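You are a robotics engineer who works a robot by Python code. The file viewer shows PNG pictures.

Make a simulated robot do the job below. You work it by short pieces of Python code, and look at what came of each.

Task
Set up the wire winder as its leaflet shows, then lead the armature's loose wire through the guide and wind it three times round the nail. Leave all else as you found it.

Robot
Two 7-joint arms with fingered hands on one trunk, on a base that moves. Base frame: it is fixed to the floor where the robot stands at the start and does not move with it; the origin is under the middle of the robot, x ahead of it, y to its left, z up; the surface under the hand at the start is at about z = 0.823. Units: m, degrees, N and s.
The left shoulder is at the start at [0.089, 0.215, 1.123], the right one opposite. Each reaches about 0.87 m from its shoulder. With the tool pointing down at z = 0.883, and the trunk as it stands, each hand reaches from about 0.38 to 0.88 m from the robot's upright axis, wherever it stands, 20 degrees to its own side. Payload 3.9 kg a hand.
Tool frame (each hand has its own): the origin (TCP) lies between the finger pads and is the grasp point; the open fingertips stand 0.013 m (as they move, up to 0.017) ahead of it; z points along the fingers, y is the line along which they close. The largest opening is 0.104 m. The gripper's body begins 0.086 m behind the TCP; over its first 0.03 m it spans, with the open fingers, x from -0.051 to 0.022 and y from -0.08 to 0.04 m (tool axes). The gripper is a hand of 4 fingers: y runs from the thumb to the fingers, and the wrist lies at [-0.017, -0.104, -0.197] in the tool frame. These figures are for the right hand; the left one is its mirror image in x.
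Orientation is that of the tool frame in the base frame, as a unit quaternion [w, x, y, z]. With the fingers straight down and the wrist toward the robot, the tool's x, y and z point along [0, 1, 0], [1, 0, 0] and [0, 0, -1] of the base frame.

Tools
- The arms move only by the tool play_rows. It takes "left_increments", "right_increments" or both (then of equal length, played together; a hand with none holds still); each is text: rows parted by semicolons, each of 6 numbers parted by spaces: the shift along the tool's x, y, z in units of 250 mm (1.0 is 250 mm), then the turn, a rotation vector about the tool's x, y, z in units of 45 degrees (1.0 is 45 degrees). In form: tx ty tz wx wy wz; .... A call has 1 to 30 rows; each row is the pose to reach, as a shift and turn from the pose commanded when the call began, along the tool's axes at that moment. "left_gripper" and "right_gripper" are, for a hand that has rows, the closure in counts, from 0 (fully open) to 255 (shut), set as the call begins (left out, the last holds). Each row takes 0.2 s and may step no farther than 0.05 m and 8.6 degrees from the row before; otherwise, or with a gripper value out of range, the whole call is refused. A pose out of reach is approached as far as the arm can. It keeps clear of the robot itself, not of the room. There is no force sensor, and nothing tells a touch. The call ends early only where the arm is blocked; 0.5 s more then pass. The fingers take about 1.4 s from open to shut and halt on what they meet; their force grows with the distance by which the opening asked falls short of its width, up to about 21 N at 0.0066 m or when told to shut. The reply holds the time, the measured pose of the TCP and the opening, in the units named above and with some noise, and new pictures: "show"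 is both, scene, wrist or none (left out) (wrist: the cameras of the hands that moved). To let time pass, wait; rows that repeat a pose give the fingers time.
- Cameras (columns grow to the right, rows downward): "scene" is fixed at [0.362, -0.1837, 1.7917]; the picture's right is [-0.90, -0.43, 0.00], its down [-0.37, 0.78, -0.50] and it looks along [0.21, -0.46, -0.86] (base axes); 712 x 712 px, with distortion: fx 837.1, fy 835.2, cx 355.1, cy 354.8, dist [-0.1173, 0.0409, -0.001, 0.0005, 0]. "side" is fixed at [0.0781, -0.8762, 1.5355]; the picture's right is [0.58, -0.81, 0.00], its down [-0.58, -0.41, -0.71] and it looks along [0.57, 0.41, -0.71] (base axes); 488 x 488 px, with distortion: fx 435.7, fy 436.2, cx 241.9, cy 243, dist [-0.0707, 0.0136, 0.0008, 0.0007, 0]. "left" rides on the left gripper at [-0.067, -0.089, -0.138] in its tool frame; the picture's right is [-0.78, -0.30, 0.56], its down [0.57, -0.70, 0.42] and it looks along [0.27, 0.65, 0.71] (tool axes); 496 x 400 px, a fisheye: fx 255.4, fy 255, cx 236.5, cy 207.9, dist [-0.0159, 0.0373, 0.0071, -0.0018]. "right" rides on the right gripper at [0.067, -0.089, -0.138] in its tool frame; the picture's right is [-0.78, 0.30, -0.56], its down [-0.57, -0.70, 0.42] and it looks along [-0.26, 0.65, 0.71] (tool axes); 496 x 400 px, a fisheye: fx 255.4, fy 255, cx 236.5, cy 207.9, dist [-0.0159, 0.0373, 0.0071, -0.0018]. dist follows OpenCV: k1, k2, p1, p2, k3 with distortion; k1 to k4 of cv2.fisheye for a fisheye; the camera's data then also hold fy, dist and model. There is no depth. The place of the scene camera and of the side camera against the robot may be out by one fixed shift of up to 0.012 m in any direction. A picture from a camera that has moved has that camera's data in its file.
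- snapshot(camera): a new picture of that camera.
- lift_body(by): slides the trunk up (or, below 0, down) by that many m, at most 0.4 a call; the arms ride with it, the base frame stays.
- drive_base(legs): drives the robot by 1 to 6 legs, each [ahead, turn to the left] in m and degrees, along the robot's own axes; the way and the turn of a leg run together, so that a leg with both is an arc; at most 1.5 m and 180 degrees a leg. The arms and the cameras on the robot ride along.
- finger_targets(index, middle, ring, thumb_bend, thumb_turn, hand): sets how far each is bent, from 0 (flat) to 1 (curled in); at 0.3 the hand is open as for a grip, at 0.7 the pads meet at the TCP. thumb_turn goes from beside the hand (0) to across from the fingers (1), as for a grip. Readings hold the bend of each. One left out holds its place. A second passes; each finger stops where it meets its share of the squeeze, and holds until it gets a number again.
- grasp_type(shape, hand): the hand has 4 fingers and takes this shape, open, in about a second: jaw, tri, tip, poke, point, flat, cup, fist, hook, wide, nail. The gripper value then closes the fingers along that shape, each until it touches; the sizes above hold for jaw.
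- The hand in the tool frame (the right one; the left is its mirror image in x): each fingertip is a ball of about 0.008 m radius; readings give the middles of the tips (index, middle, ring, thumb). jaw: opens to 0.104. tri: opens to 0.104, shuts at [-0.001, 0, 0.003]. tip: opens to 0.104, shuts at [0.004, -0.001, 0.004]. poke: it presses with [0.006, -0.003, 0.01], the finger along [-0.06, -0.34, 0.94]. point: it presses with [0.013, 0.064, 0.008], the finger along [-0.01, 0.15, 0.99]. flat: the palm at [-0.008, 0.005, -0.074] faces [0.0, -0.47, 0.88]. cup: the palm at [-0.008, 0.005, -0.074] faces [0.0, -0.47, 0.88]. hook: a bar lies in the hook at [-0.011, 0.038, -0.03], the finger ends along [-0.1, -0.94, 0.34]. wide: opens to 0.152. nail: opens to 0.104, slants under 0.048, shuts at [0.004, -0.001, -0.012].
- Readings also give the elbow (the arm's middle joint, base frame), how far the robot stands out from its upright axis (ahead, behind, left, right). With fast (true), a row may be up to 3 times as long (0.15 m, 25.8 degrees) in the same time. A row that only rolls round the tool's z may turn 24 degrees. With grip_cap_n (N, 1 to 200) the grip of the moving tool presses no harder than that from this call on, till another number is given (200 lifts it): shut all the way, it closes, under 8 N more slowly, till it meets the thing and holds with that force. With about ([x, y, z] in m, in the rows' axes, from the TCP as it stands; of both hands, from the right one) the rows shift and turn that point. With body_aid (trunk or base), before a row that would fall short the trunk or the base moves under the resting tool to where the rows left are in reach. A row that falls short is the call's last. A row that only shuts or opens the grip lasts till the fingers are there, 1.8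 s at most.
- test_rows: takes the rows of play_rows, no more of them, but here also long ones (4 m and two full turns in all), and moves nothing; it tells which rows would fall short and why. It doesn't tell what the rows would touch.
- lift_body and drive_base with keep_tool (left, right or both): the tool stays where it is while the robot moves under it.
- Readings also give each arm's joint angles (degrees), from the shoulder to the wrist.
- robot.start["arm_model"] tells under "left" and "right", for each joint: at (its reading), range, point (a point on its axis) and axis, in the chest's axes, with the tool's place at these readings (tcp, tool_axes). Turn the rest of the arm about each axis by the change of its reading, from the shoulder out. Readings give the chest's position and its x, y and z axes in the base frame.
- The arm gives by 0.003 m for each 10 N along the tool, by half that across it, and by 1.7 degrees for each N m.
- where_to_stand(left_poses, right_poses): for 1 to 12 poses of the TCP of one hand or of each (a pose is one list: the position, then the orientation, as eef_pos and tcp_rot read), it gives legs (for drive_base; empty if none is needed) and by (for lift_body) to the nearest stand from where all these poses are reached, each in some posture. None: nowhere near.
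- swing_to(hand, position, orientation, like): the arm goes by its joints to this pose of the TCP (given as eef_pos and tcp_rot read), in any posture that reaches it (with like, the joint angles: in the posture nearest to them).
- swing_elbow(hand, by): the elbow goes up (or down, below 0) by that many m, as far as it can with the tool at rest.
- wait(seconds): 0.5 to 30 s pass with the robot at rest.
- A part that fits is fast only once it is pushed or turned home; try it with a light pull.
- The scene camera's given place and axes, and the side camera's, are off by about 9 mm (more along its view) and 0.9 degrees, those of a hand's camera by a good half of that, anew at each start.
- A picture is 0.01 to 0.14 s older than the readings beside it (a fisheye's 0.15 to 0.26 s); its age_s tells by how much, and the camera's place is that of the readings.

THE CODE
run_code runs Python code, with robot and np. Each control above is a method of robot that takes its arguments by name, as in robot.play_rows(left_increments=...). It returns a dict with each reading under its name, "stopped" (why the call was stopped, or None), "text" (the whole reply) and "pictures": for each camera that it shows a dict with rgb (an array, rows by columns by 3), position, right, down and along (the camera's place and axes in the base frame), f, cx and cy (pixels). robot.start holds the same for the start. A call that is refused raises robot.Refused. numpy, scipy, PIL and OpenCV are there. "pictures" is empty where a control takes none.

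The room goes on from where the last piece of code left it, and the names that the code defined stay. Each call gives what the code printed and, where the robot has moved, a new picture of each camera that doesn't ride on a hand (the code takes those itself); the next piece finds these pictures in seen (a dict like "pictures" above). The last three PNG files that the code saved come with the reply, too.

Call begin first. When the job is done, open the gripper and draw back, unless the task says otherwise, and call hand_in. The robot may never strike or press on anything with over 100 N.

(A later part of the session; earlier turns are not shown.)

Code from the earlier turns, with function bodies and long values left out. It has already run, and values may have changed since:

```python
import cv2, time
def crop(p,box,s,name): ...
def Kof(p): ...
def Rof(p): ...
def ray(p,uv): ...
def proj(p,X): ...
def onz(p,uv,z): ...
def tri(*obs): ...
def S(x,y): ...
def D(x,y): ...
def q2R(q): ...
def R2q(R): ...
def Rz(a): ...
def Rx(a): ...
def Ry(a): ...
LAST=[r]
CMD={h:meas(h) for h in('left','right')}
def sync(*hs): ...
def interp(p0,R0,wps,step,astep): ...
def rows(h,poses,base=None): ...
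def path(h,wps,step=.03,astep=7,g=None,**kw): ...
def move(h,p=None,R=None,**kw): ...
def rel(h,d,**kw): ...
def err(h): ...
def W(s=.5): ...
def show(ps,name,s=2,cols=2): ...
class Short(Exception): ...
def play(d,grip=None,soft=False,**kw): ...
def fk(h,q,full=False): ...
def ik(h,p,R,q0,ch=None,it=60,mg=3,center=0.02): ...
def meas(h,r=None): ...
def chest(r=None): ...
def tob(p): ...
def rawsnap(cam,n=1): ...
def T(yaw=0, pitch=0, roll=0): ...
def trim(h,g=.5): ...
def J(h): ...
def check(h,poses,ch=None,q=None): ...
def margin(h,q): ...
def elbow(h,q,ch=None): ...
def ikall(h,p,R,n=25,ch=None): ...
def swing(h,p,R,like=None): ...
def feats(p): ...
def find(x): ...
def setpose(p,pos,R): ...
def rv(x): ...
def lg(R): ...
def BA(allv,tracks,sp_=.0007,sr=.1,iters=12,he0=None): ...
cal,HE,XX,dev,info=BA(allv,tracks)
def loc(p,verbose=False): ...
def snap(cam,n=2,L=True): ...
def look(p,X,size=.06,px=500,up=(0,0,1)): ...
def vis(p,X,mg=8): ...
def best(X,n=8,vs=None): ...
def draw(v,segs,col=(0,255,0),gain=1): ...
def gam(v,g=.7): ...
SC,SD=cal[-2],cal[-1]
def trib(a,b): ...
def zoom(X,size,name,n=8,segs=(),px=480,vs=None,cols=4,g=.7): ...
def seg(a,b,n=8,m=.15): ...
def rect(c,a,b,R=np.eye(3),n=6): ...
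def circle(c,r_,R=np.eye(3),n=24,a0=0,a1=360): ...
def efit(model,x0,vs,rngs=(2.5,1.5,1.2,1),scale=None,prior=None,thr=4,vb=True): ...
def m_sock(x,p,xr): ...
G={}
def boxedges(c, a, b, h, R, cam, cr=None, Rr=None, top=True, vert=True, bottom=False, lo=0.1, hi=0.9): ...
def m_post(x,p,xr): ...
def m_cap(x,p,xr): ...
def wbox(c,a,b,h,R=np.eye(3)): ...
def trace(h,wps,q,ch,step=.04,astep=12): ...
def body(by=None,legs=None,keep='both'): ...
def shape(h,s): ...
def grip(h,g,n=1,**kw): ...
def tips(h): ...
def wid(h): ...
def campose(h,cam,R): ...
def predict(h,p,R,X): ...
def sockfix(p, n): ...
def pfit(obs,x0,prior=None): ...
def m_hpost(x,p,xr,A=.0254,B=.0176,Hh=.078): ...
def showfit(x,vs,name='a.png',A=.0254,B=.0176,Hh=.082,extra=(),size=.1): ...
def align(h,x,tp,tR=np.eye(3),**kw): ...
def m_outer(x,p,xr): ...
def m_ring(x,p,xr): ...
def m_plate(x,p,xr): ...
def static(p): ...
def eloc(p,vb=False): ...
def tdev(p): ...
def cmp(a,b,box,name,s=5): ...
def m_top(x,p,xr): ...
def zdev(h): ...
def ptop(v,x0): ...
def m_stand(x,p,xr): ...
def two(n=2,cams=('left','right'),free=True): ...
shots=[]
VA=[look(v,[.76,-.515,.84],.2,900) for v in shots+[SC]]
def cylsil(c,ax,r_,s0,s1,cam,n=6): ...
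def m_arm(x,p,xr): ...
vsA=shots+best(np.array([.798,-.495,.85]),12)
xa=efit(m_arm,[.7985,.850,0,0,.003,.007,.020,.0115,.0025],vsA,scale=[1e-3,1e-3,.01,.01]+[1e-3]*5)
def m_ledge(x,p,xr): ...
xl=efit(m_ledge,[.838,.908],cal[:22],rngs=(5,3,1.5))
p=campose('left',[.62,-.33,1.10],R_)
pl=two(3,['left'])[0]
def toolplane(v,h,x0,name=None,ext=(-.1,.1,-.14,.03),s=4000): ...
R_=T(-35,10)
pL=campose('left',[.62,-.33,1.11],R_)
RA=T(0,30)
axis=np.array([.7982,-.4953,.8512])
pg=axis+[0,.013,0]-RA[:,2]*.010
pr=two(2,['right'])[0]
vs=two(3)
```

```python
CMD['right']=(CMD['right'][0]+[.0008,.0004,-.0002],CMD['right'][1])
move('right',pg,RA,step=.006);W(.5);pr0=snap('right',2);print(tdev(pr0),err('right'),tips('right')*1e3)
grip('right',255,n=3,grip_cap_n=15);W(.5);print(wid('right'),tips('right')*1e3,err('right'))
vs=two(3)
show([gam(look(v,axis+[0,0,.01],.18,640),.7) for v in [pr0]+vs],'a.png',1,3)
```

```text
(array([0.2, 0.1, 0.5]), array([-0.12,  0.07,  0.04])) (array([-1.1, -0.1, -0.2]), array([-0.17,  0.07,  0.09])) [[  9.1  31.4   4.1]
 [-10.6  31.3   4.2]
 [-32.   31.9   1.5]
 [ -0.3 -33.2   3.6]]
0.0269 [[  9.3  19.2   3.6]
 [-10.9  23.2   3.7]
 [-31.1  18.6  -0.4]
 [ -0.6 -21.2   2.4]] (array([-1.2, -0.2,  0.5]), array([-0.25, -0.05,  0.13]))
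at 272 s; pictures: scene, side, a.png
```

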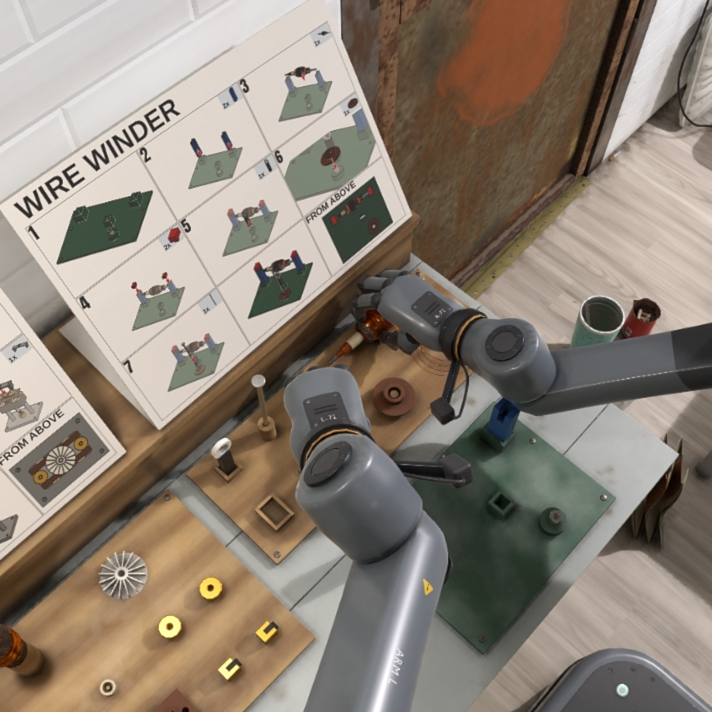

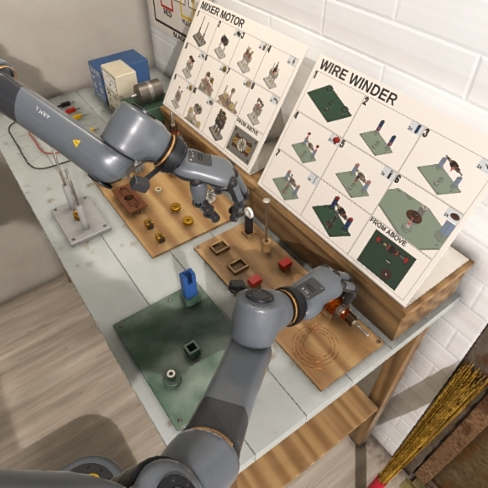

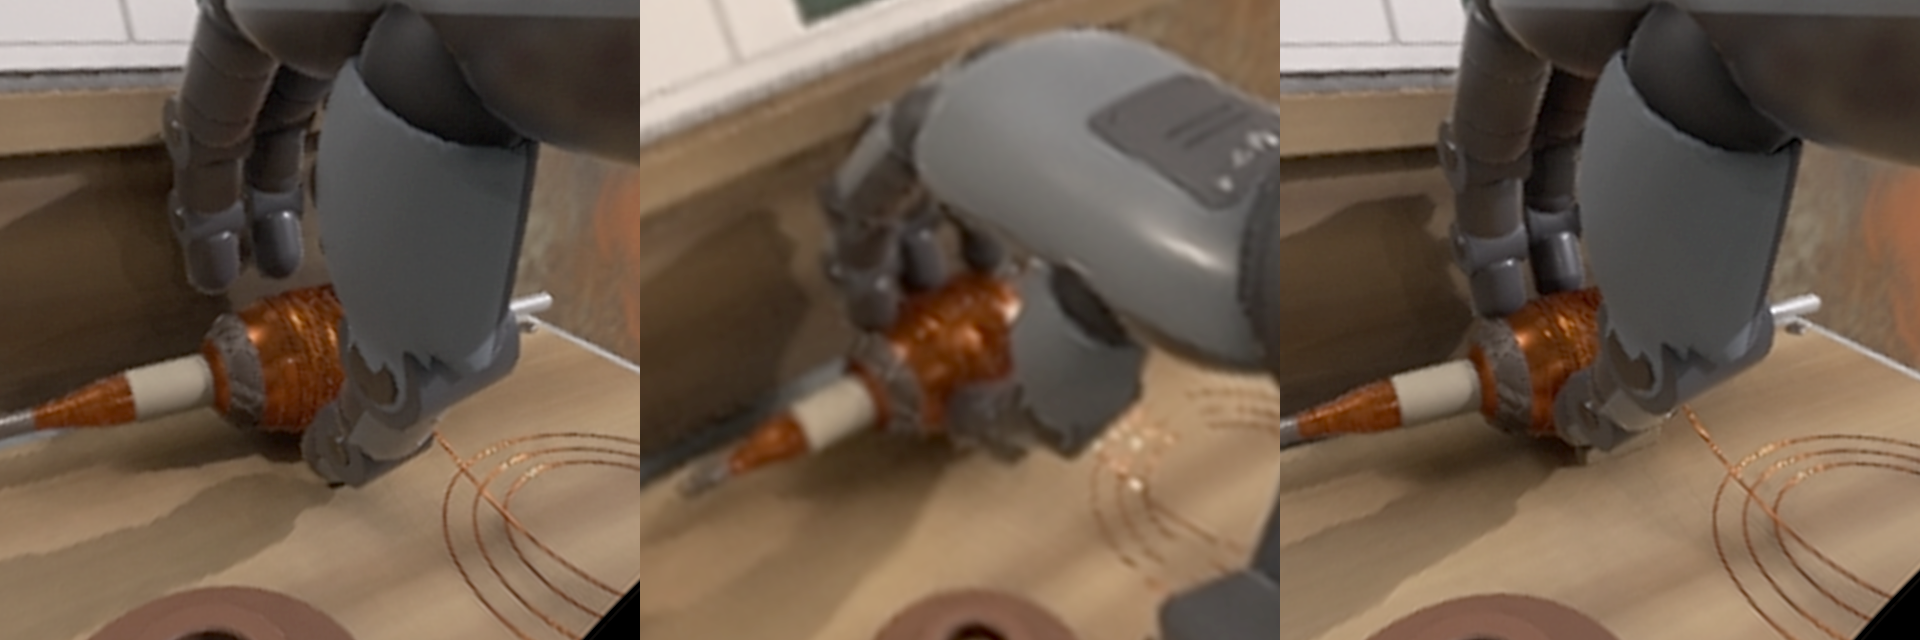

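```python
rel('right',[-.002,0,.012],step=.004);W(.5);a=two(2)
rel('right',[-.008,0,.025],step=.006);W(.8);b=two(3,('left','right','side','scene'));print(wid('right'),tips('right')*1e3)
show([gam(look(v,[.75,-.51,.86],.22,640),.7) for v in a+b],'a.png',1,3)
```

```text
0.0003 [[  6.6   4.3   4.9]
 [-11.5   3.    3. ]
 [-30.7   4.8   0.2]
 [ -1.   -4.1   1.8]]
at 280 s; pictures: scene, side, a.png
```

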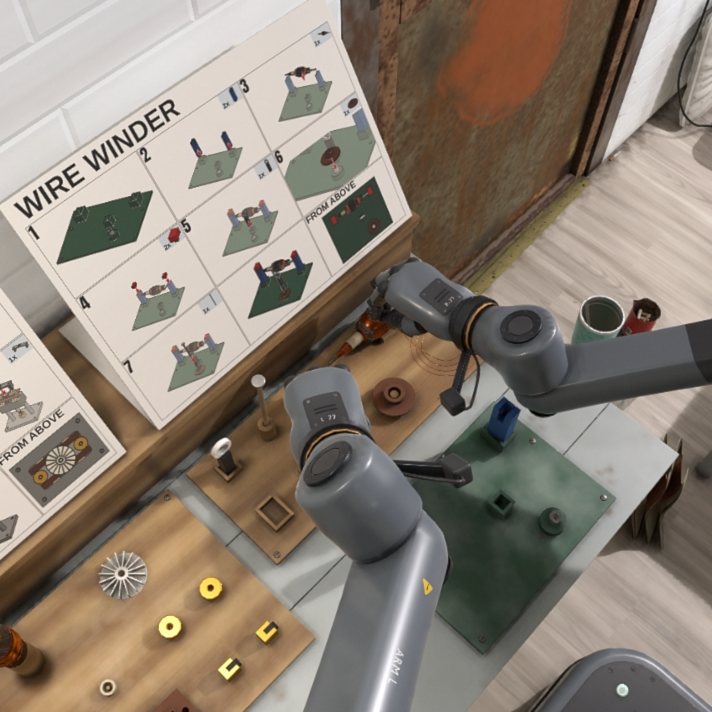

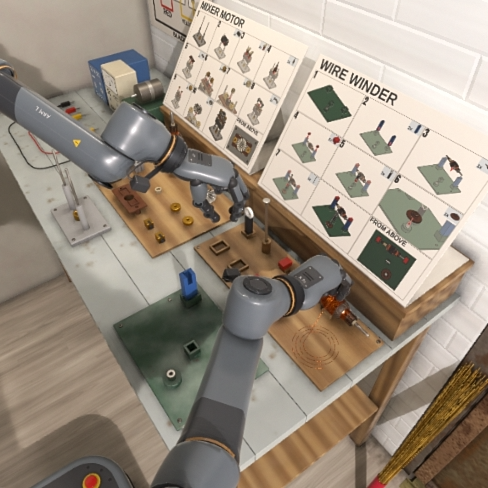

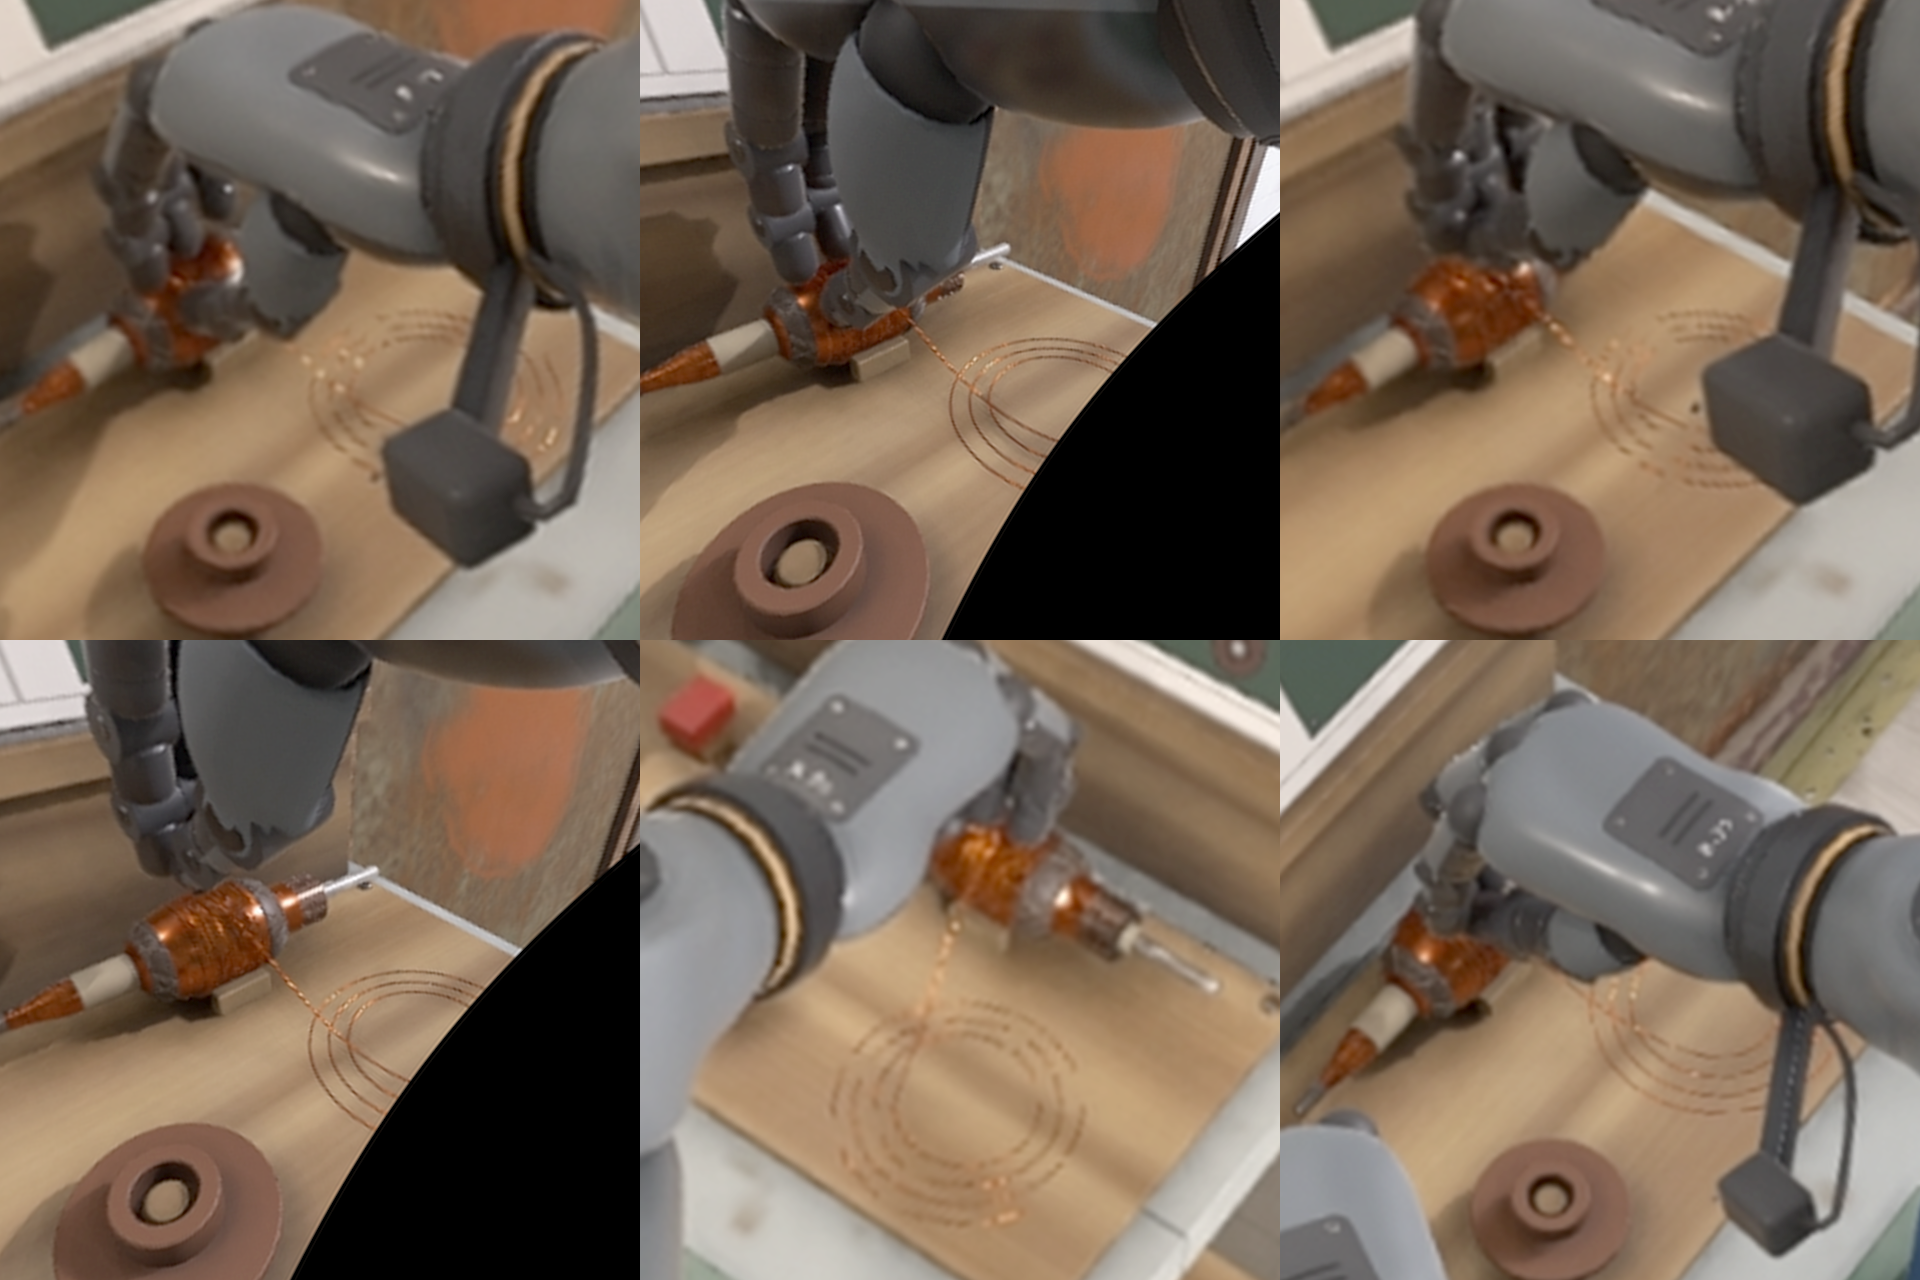

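```python
def fing(h,**k):
    LAST[0]=robot.finger_targets(hand=h,**k);return LAST[0]
RA=T(0,20);pg=axis+[0,.0125,0]-RA[:,2]*.0015
move('right',pg-RA[:,2]*.085,RA,g=141,grip_cap_n=200)
r=fing('right',middle=.95);W(.5);print(r['right_bend'],tips('right')*1e3,wid('right'))
vs=two(3,('left','right','side'))
xa2=efit(m_arm,G['arm'],vs,scale=[1e-3,1e-3,.01,.01]+[1e-3]*5,prior=[1,1,1,1]+[1e-5]*5)
show([toolplane(vs[0],'right',.009),toolplane(vs[2],'right',-.032)],'a.png',1)
show([draw(gam(look(v,axis+[0,0,.03],.22,640),.7),m_arm(G['arm'],v,0)) for v in vs],'b.png',1,3)
```

```text
[0.52, 0.76, 0.52, 0.55, 1.0] [[ 10.6  31.    3.9]
 [-10.7 -11.8 -20.9]
 [-32.1  30.7  -0.2]
 [ -0.7 -31.3   2.5]] 0.0487
n 130 med px 0.15 x [ 0.7981  0.8509 -0.0181  0.0222  0.0014  0.0063  0.0192  0.0109  0.    ] sd [0.62 0.73 1.41 1.64 0.01 0.01 0.01 0.01 0.01]
at 282 s; pictures: scene, side, a.png, b.png
```

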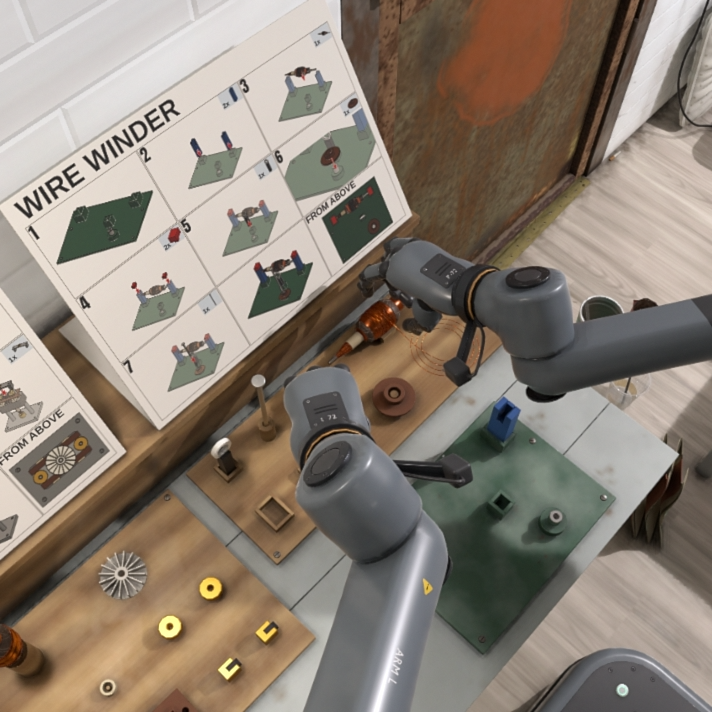

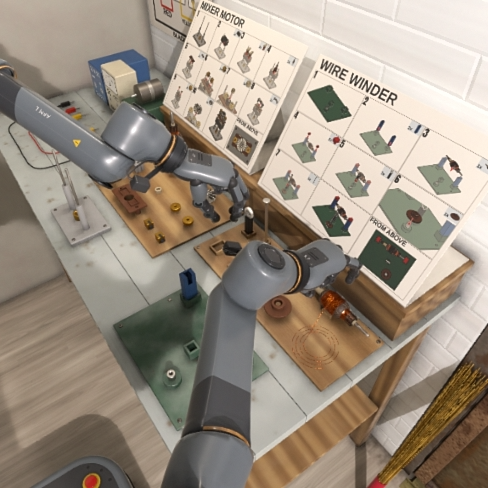

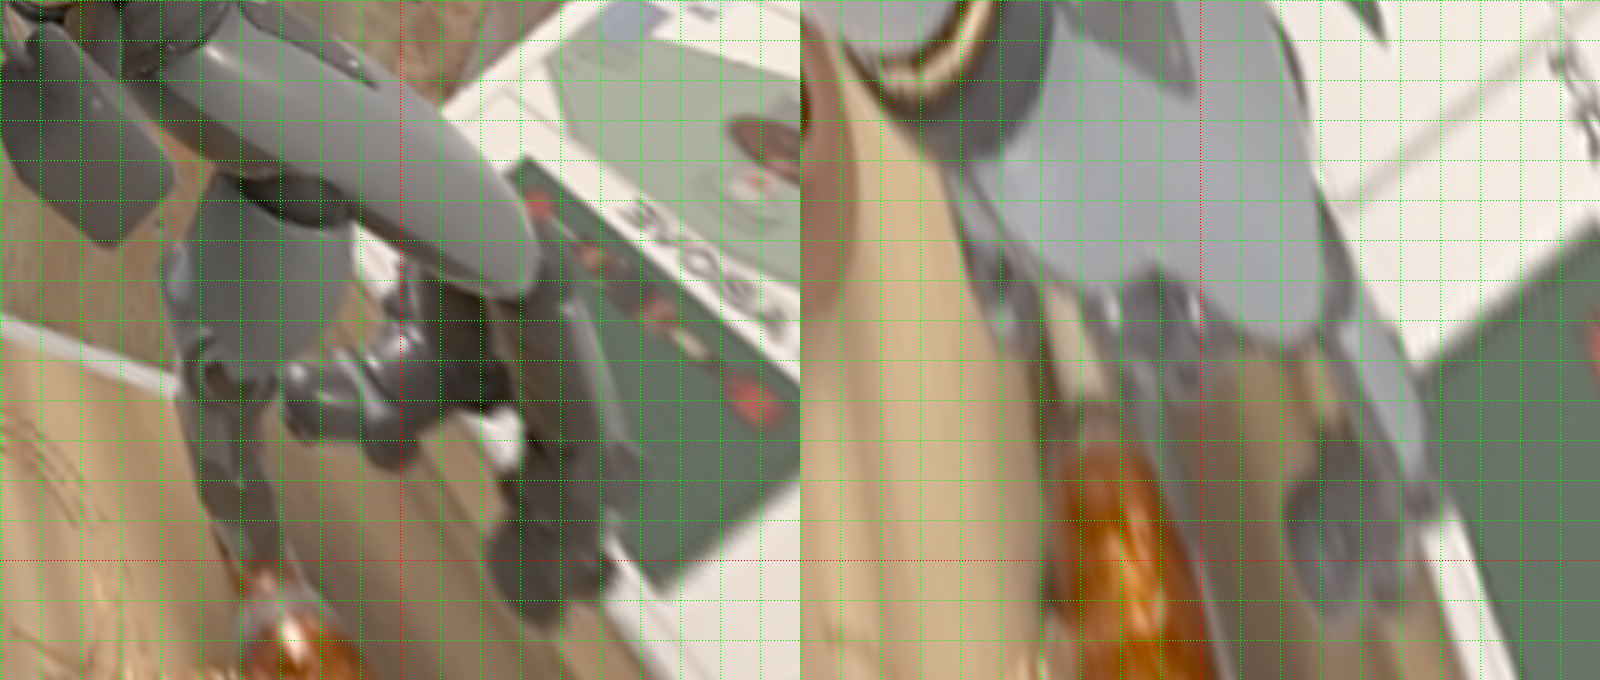

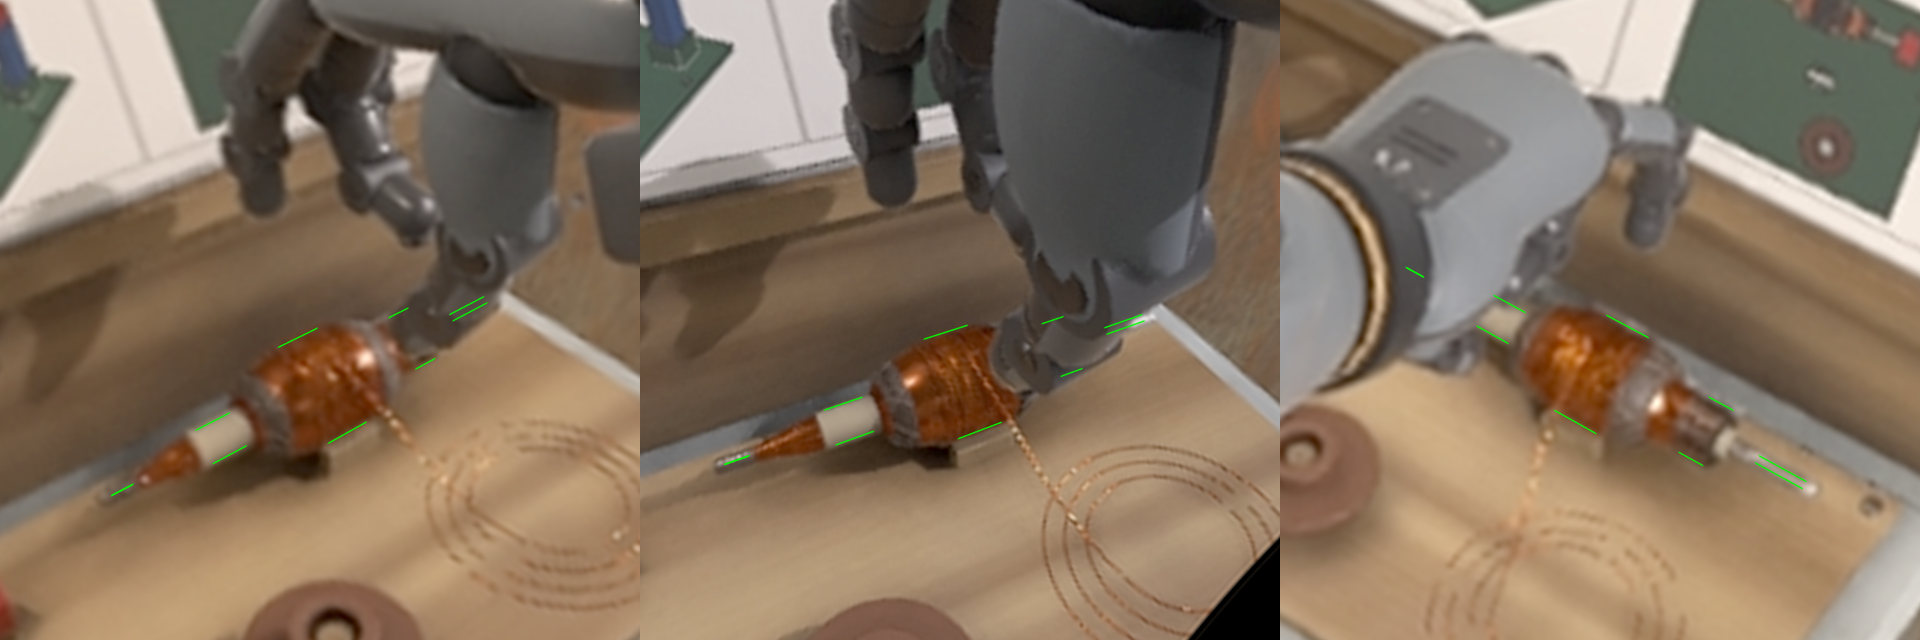

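```python
W(1);print(LAST[0]['right_bend'],tips('right')*1e3)
move('right',pg-RA[:,2]*.085+[-.04,0,0])
shape('right','tip');grip('right',141);print(LAST[0]['right_bend'],tips('right')*1e3)
r=fing('right',ring=.52);W(.5);print(LAST[0]['right_bend'],tips('right')*1e3)
r=fing('right',index=.62,ring=.62,thumb_bend=.62);W(.5);print(LAST[0]['right_bend'],tips('right')*1e3)
r=fing('right',index=.53,ring=.52,thumb_bend=.54);W(.5);print(LAST[0]['right_bend'],tips('right')*1e3)
vs=two(3,('left','right','side'))
show([gam(look(v,CMD['right'][0]+[0,0,.03],.18,640),.6) for v in vs],'b.png',1,3)
```

```text
[0.52, 0.9, 0.52, 0.59, 1.0] [[ 10.6  31.    3.9]
 [-11.5 -16.1 -36.6]
 [-32.1  30.7  -0.2]
 [ -0.7 -31.3   2.5]]
[0.55, 0.93, 0.96, 0.53, 1.0] [[  9.5  26.7   4.2]
 [-10.9  -4.1 -46.2]
 [-30.6  -7.6 -54.2]
 [ -0.1 -29.    1.7]]
[0.53, 0.93, 0.77, 0.52, 1.0] [[  8.8  30.1   4.2]
 [-10.9  -4.1 -46.2]
 [-30.8   7.5 -25.4]
 [  0.2 -32.2   2.7]]
[0.62, 0.93, 0.72, 0.61, 1.0] [[  7.6  18.1   4.6]
 [-10.9  -4.1 -46.2]
 [-30.3  10.5  -9.3]
 [  1.7 -19.8   2.4]]
[0.53, 0.93, 0.53, 0.57, 1.0] [[  8.9  30.1   3.6]
 [-10.9  -4.1 -46.2]
 [-31.5  30.9  -0.4]
 [  0.9 -30.    2.3]]
at 292 s; pictures: scene, side, b.png
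```

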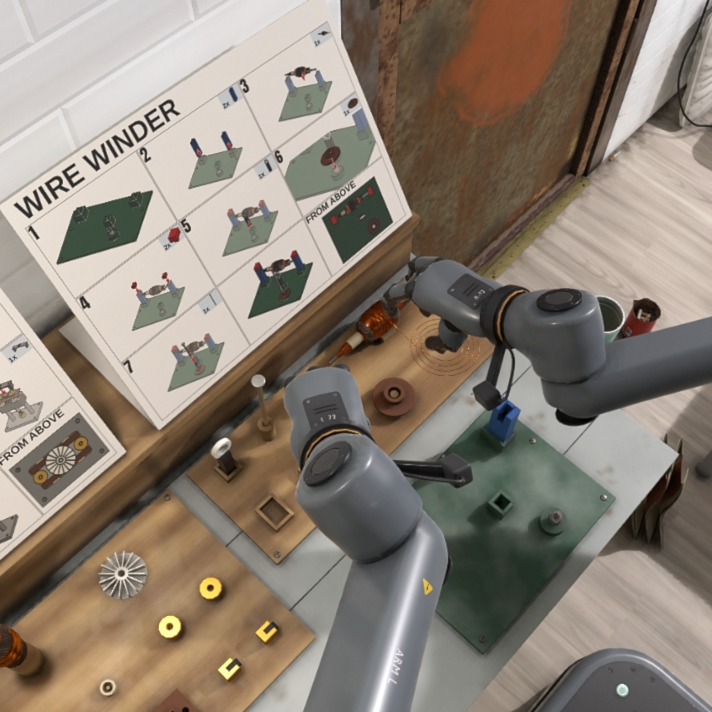

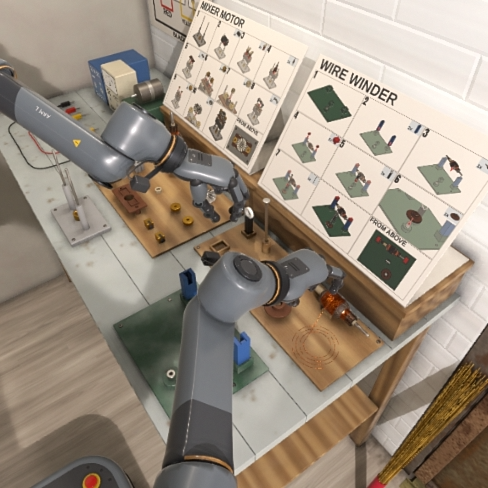

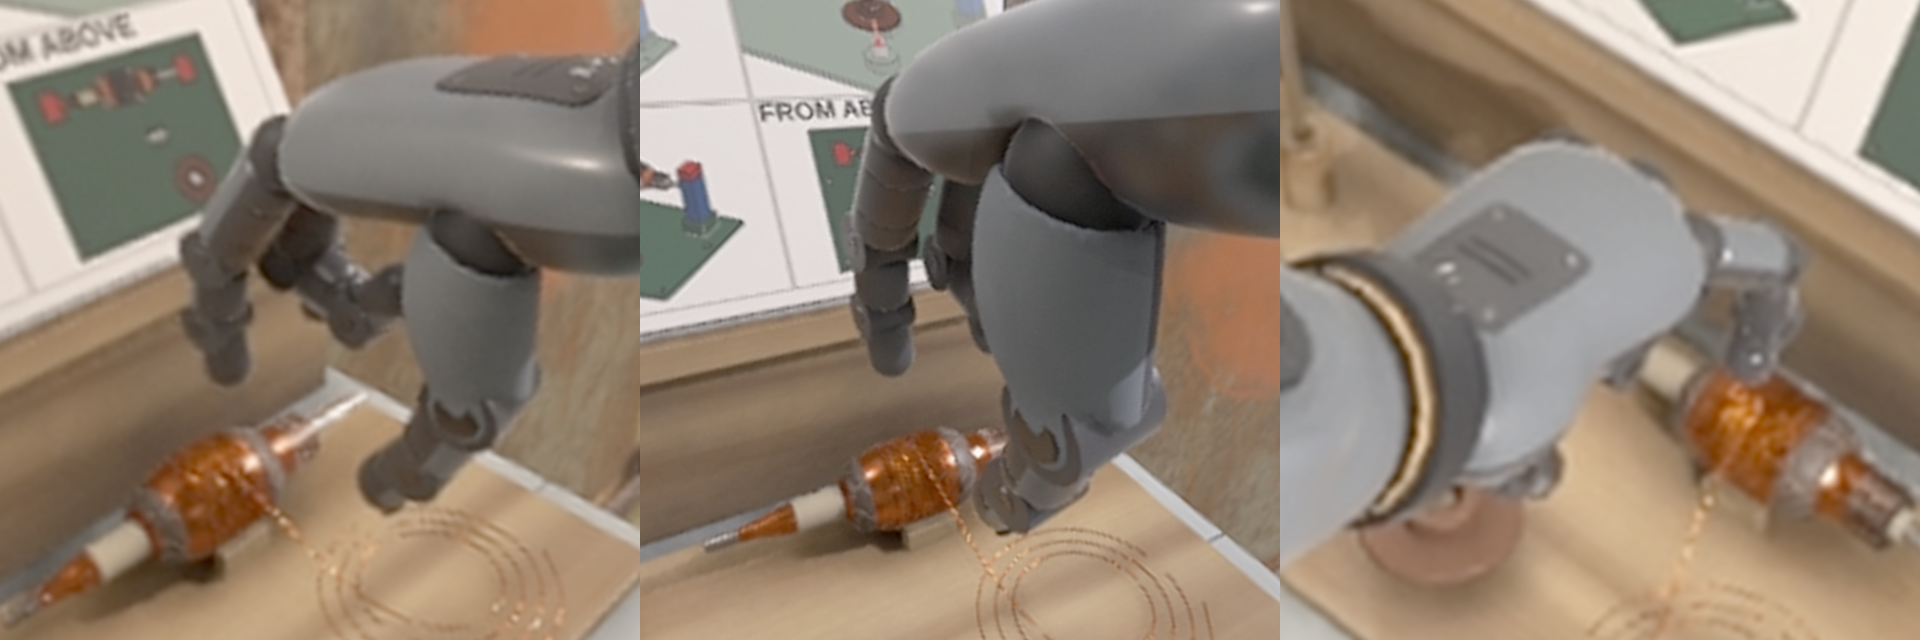

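```python
RA=T(0,22);pg=axis+[0,.0125,0]-RA[:,2]*.0015
path('right',[(pg-RA[:,2]*.06,RA)],step=.015)
for d in(.03,.015,.006,0):
    move('right',pg-RA[:,2]*d,RA,step=.005);W(.5);pr0=snap('right',1);print(d,tdev(pr0),tips('right')[[0,2,3]].ravel()*1e3)
vs=two(3,('left','right','side'))
show([gam(look(v,axis+[0,0,.02],.16,640),.6) for v in vs],'a.png',1,3)
```

```text
0.03 (array([ 0. , -0.3, -0. ]), array([-0.22,  0.01,  0.08])) [  8.9  30.1   3.6 -31.5  30.9  -0.4   0.9 -30.    2.3]
0.015 (array([-0.4,  0.2, -0.1]), array([-0.18,  0.03,  0.02])) [  8.9  30.1   3.6 -31.5  30.9  -0.4   0.9 -30.    2.3]
0.006 (array([-1.1,  0.6,  0.4]), array([-0.25,  0.06,  0.04])) [  8.9  30.1   3.6 -31.5  30.9  -0.4   0.9 -30.    2.3]
0 (array([-0.9,  0.3,  0.3]), array([-0.14, -0.03,  0.1 ])) [  8.9  30.1   3.6 -31.5  30.9  -0.4   0.9 -30.    2.3]
at 299 s; pictures: scene, side, a.png
```

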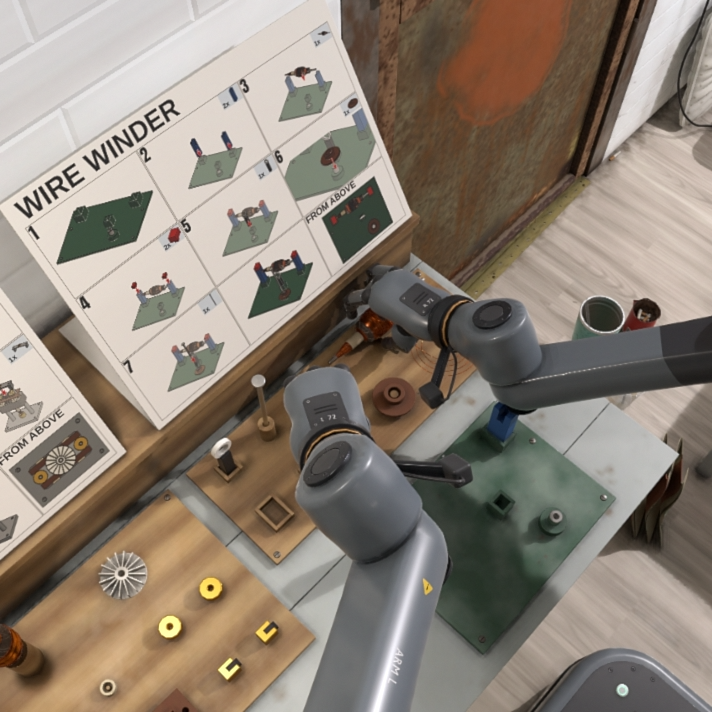

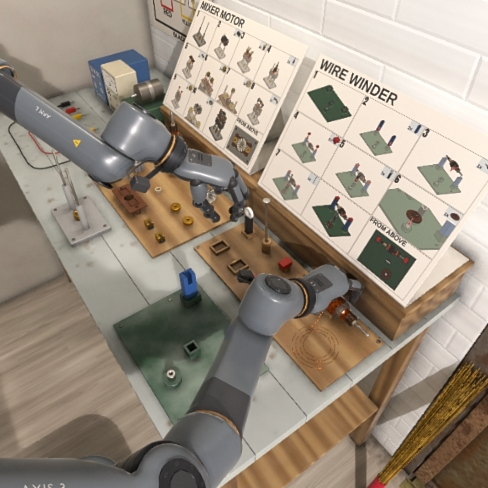

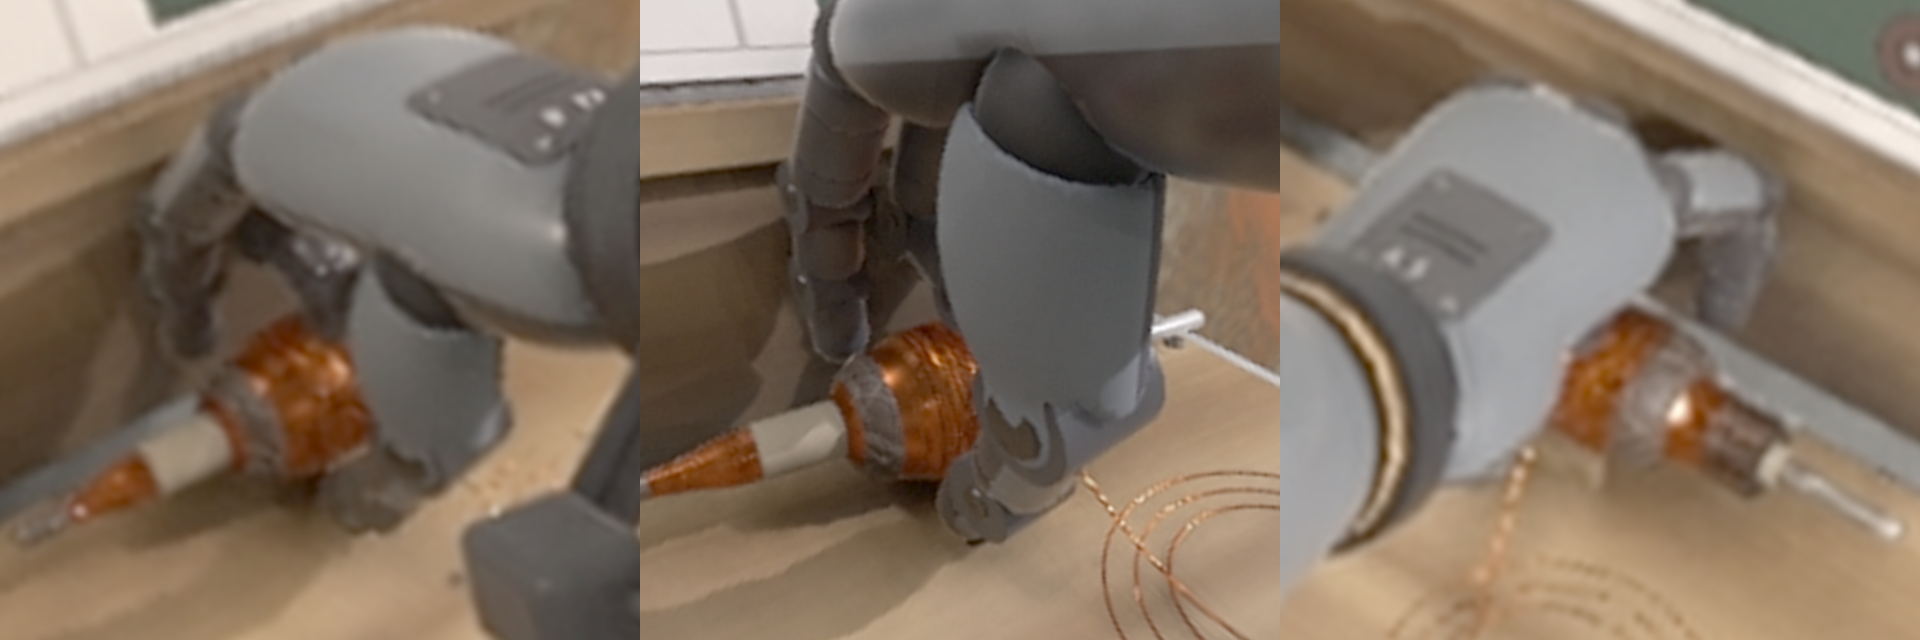

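```python
rel('right',[.0005,0,-.0008])
fing('right',index=.7,ring=.7,thumb_bend=.7);W(1);print(LAST[0]['right_bend'],tips('right').ravel()*1e3)
p0=snap('right',2)
rel('right',[-.001,0,.008],step=.002);W(.6);print(LAST[0]['right_bend'],tips('right').ravel()*1e3)
p1=snap('right',2);print(tdev(p0),tdev(p1))
cmp(p0,p1,(130,190,330,350),'a.png',3)
```

```text
[0.54, 0.93, 0.55, 0.7, 0.98] [  9.1  24.4   6.4 -10.9  -4.1 -46.2 -31.4  24.    4.2   4.1 -19.7   6.3]
[0.53, 0.93, 0.56, 0.7, 0.98] [  9.1  24.4   6.4 -10.9  -4.1 -46.2 -31.1  22.8   3.8   5.1 -19.3   6.2]
(array([-3.4,  1.1,  3.8]), array([-0.25,  0.03,  0.1 ])) (array([-1.8, -0.2, -2. ]), array([-0.1 ,  0.24,  0.08]))
at 303 s; pictures: scene, side, a.png
```

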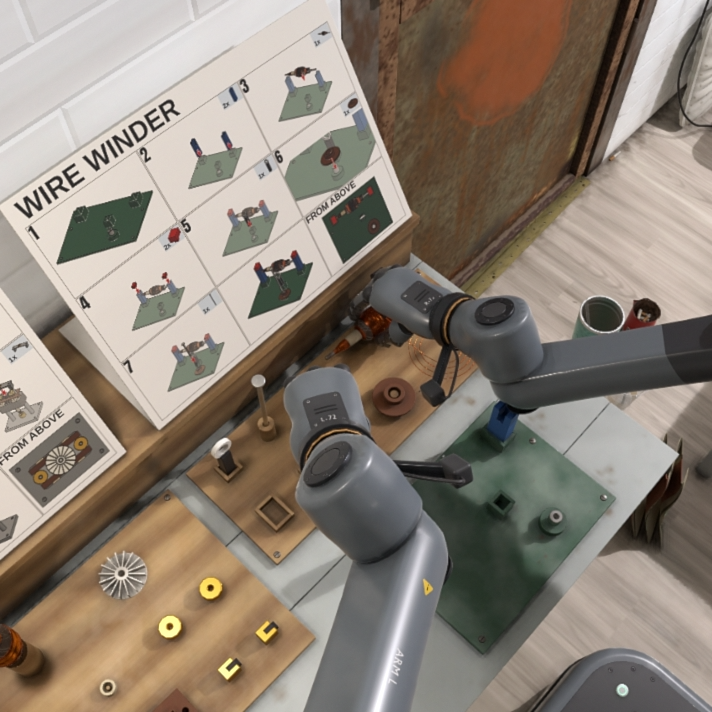

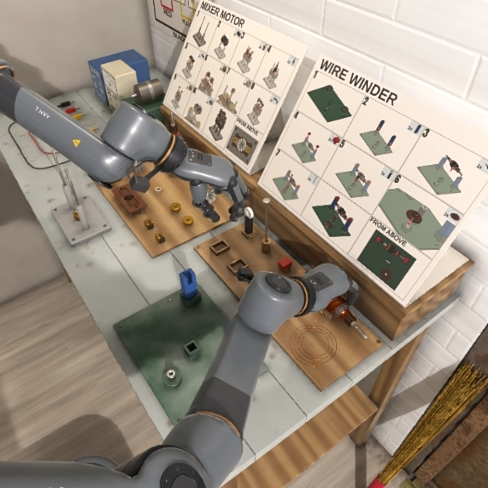

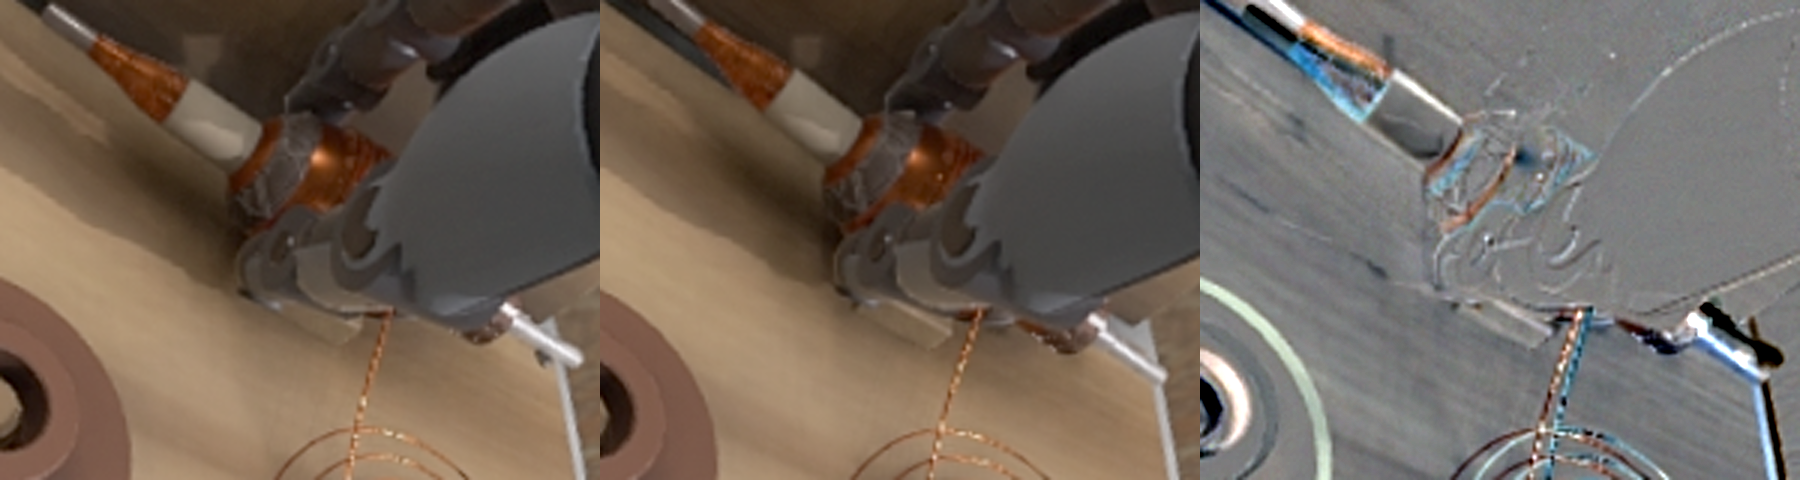

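```python
vs=two(3,('left','right','side','scene'),free=False)
show([draw(gam(look(v,axis+[0,0,.005],.22,900),.6),[[[.7982,-.4055,.8512],[.7982,-.5852,.8512]]]) for v in vs],'a.png',1,2)
print(err('right'))
```

```text
(array([-2.3, -0.7, -1.3]), array([-0.05,  0.35,  0.19]))
at 303 s; pictures: a.png
```

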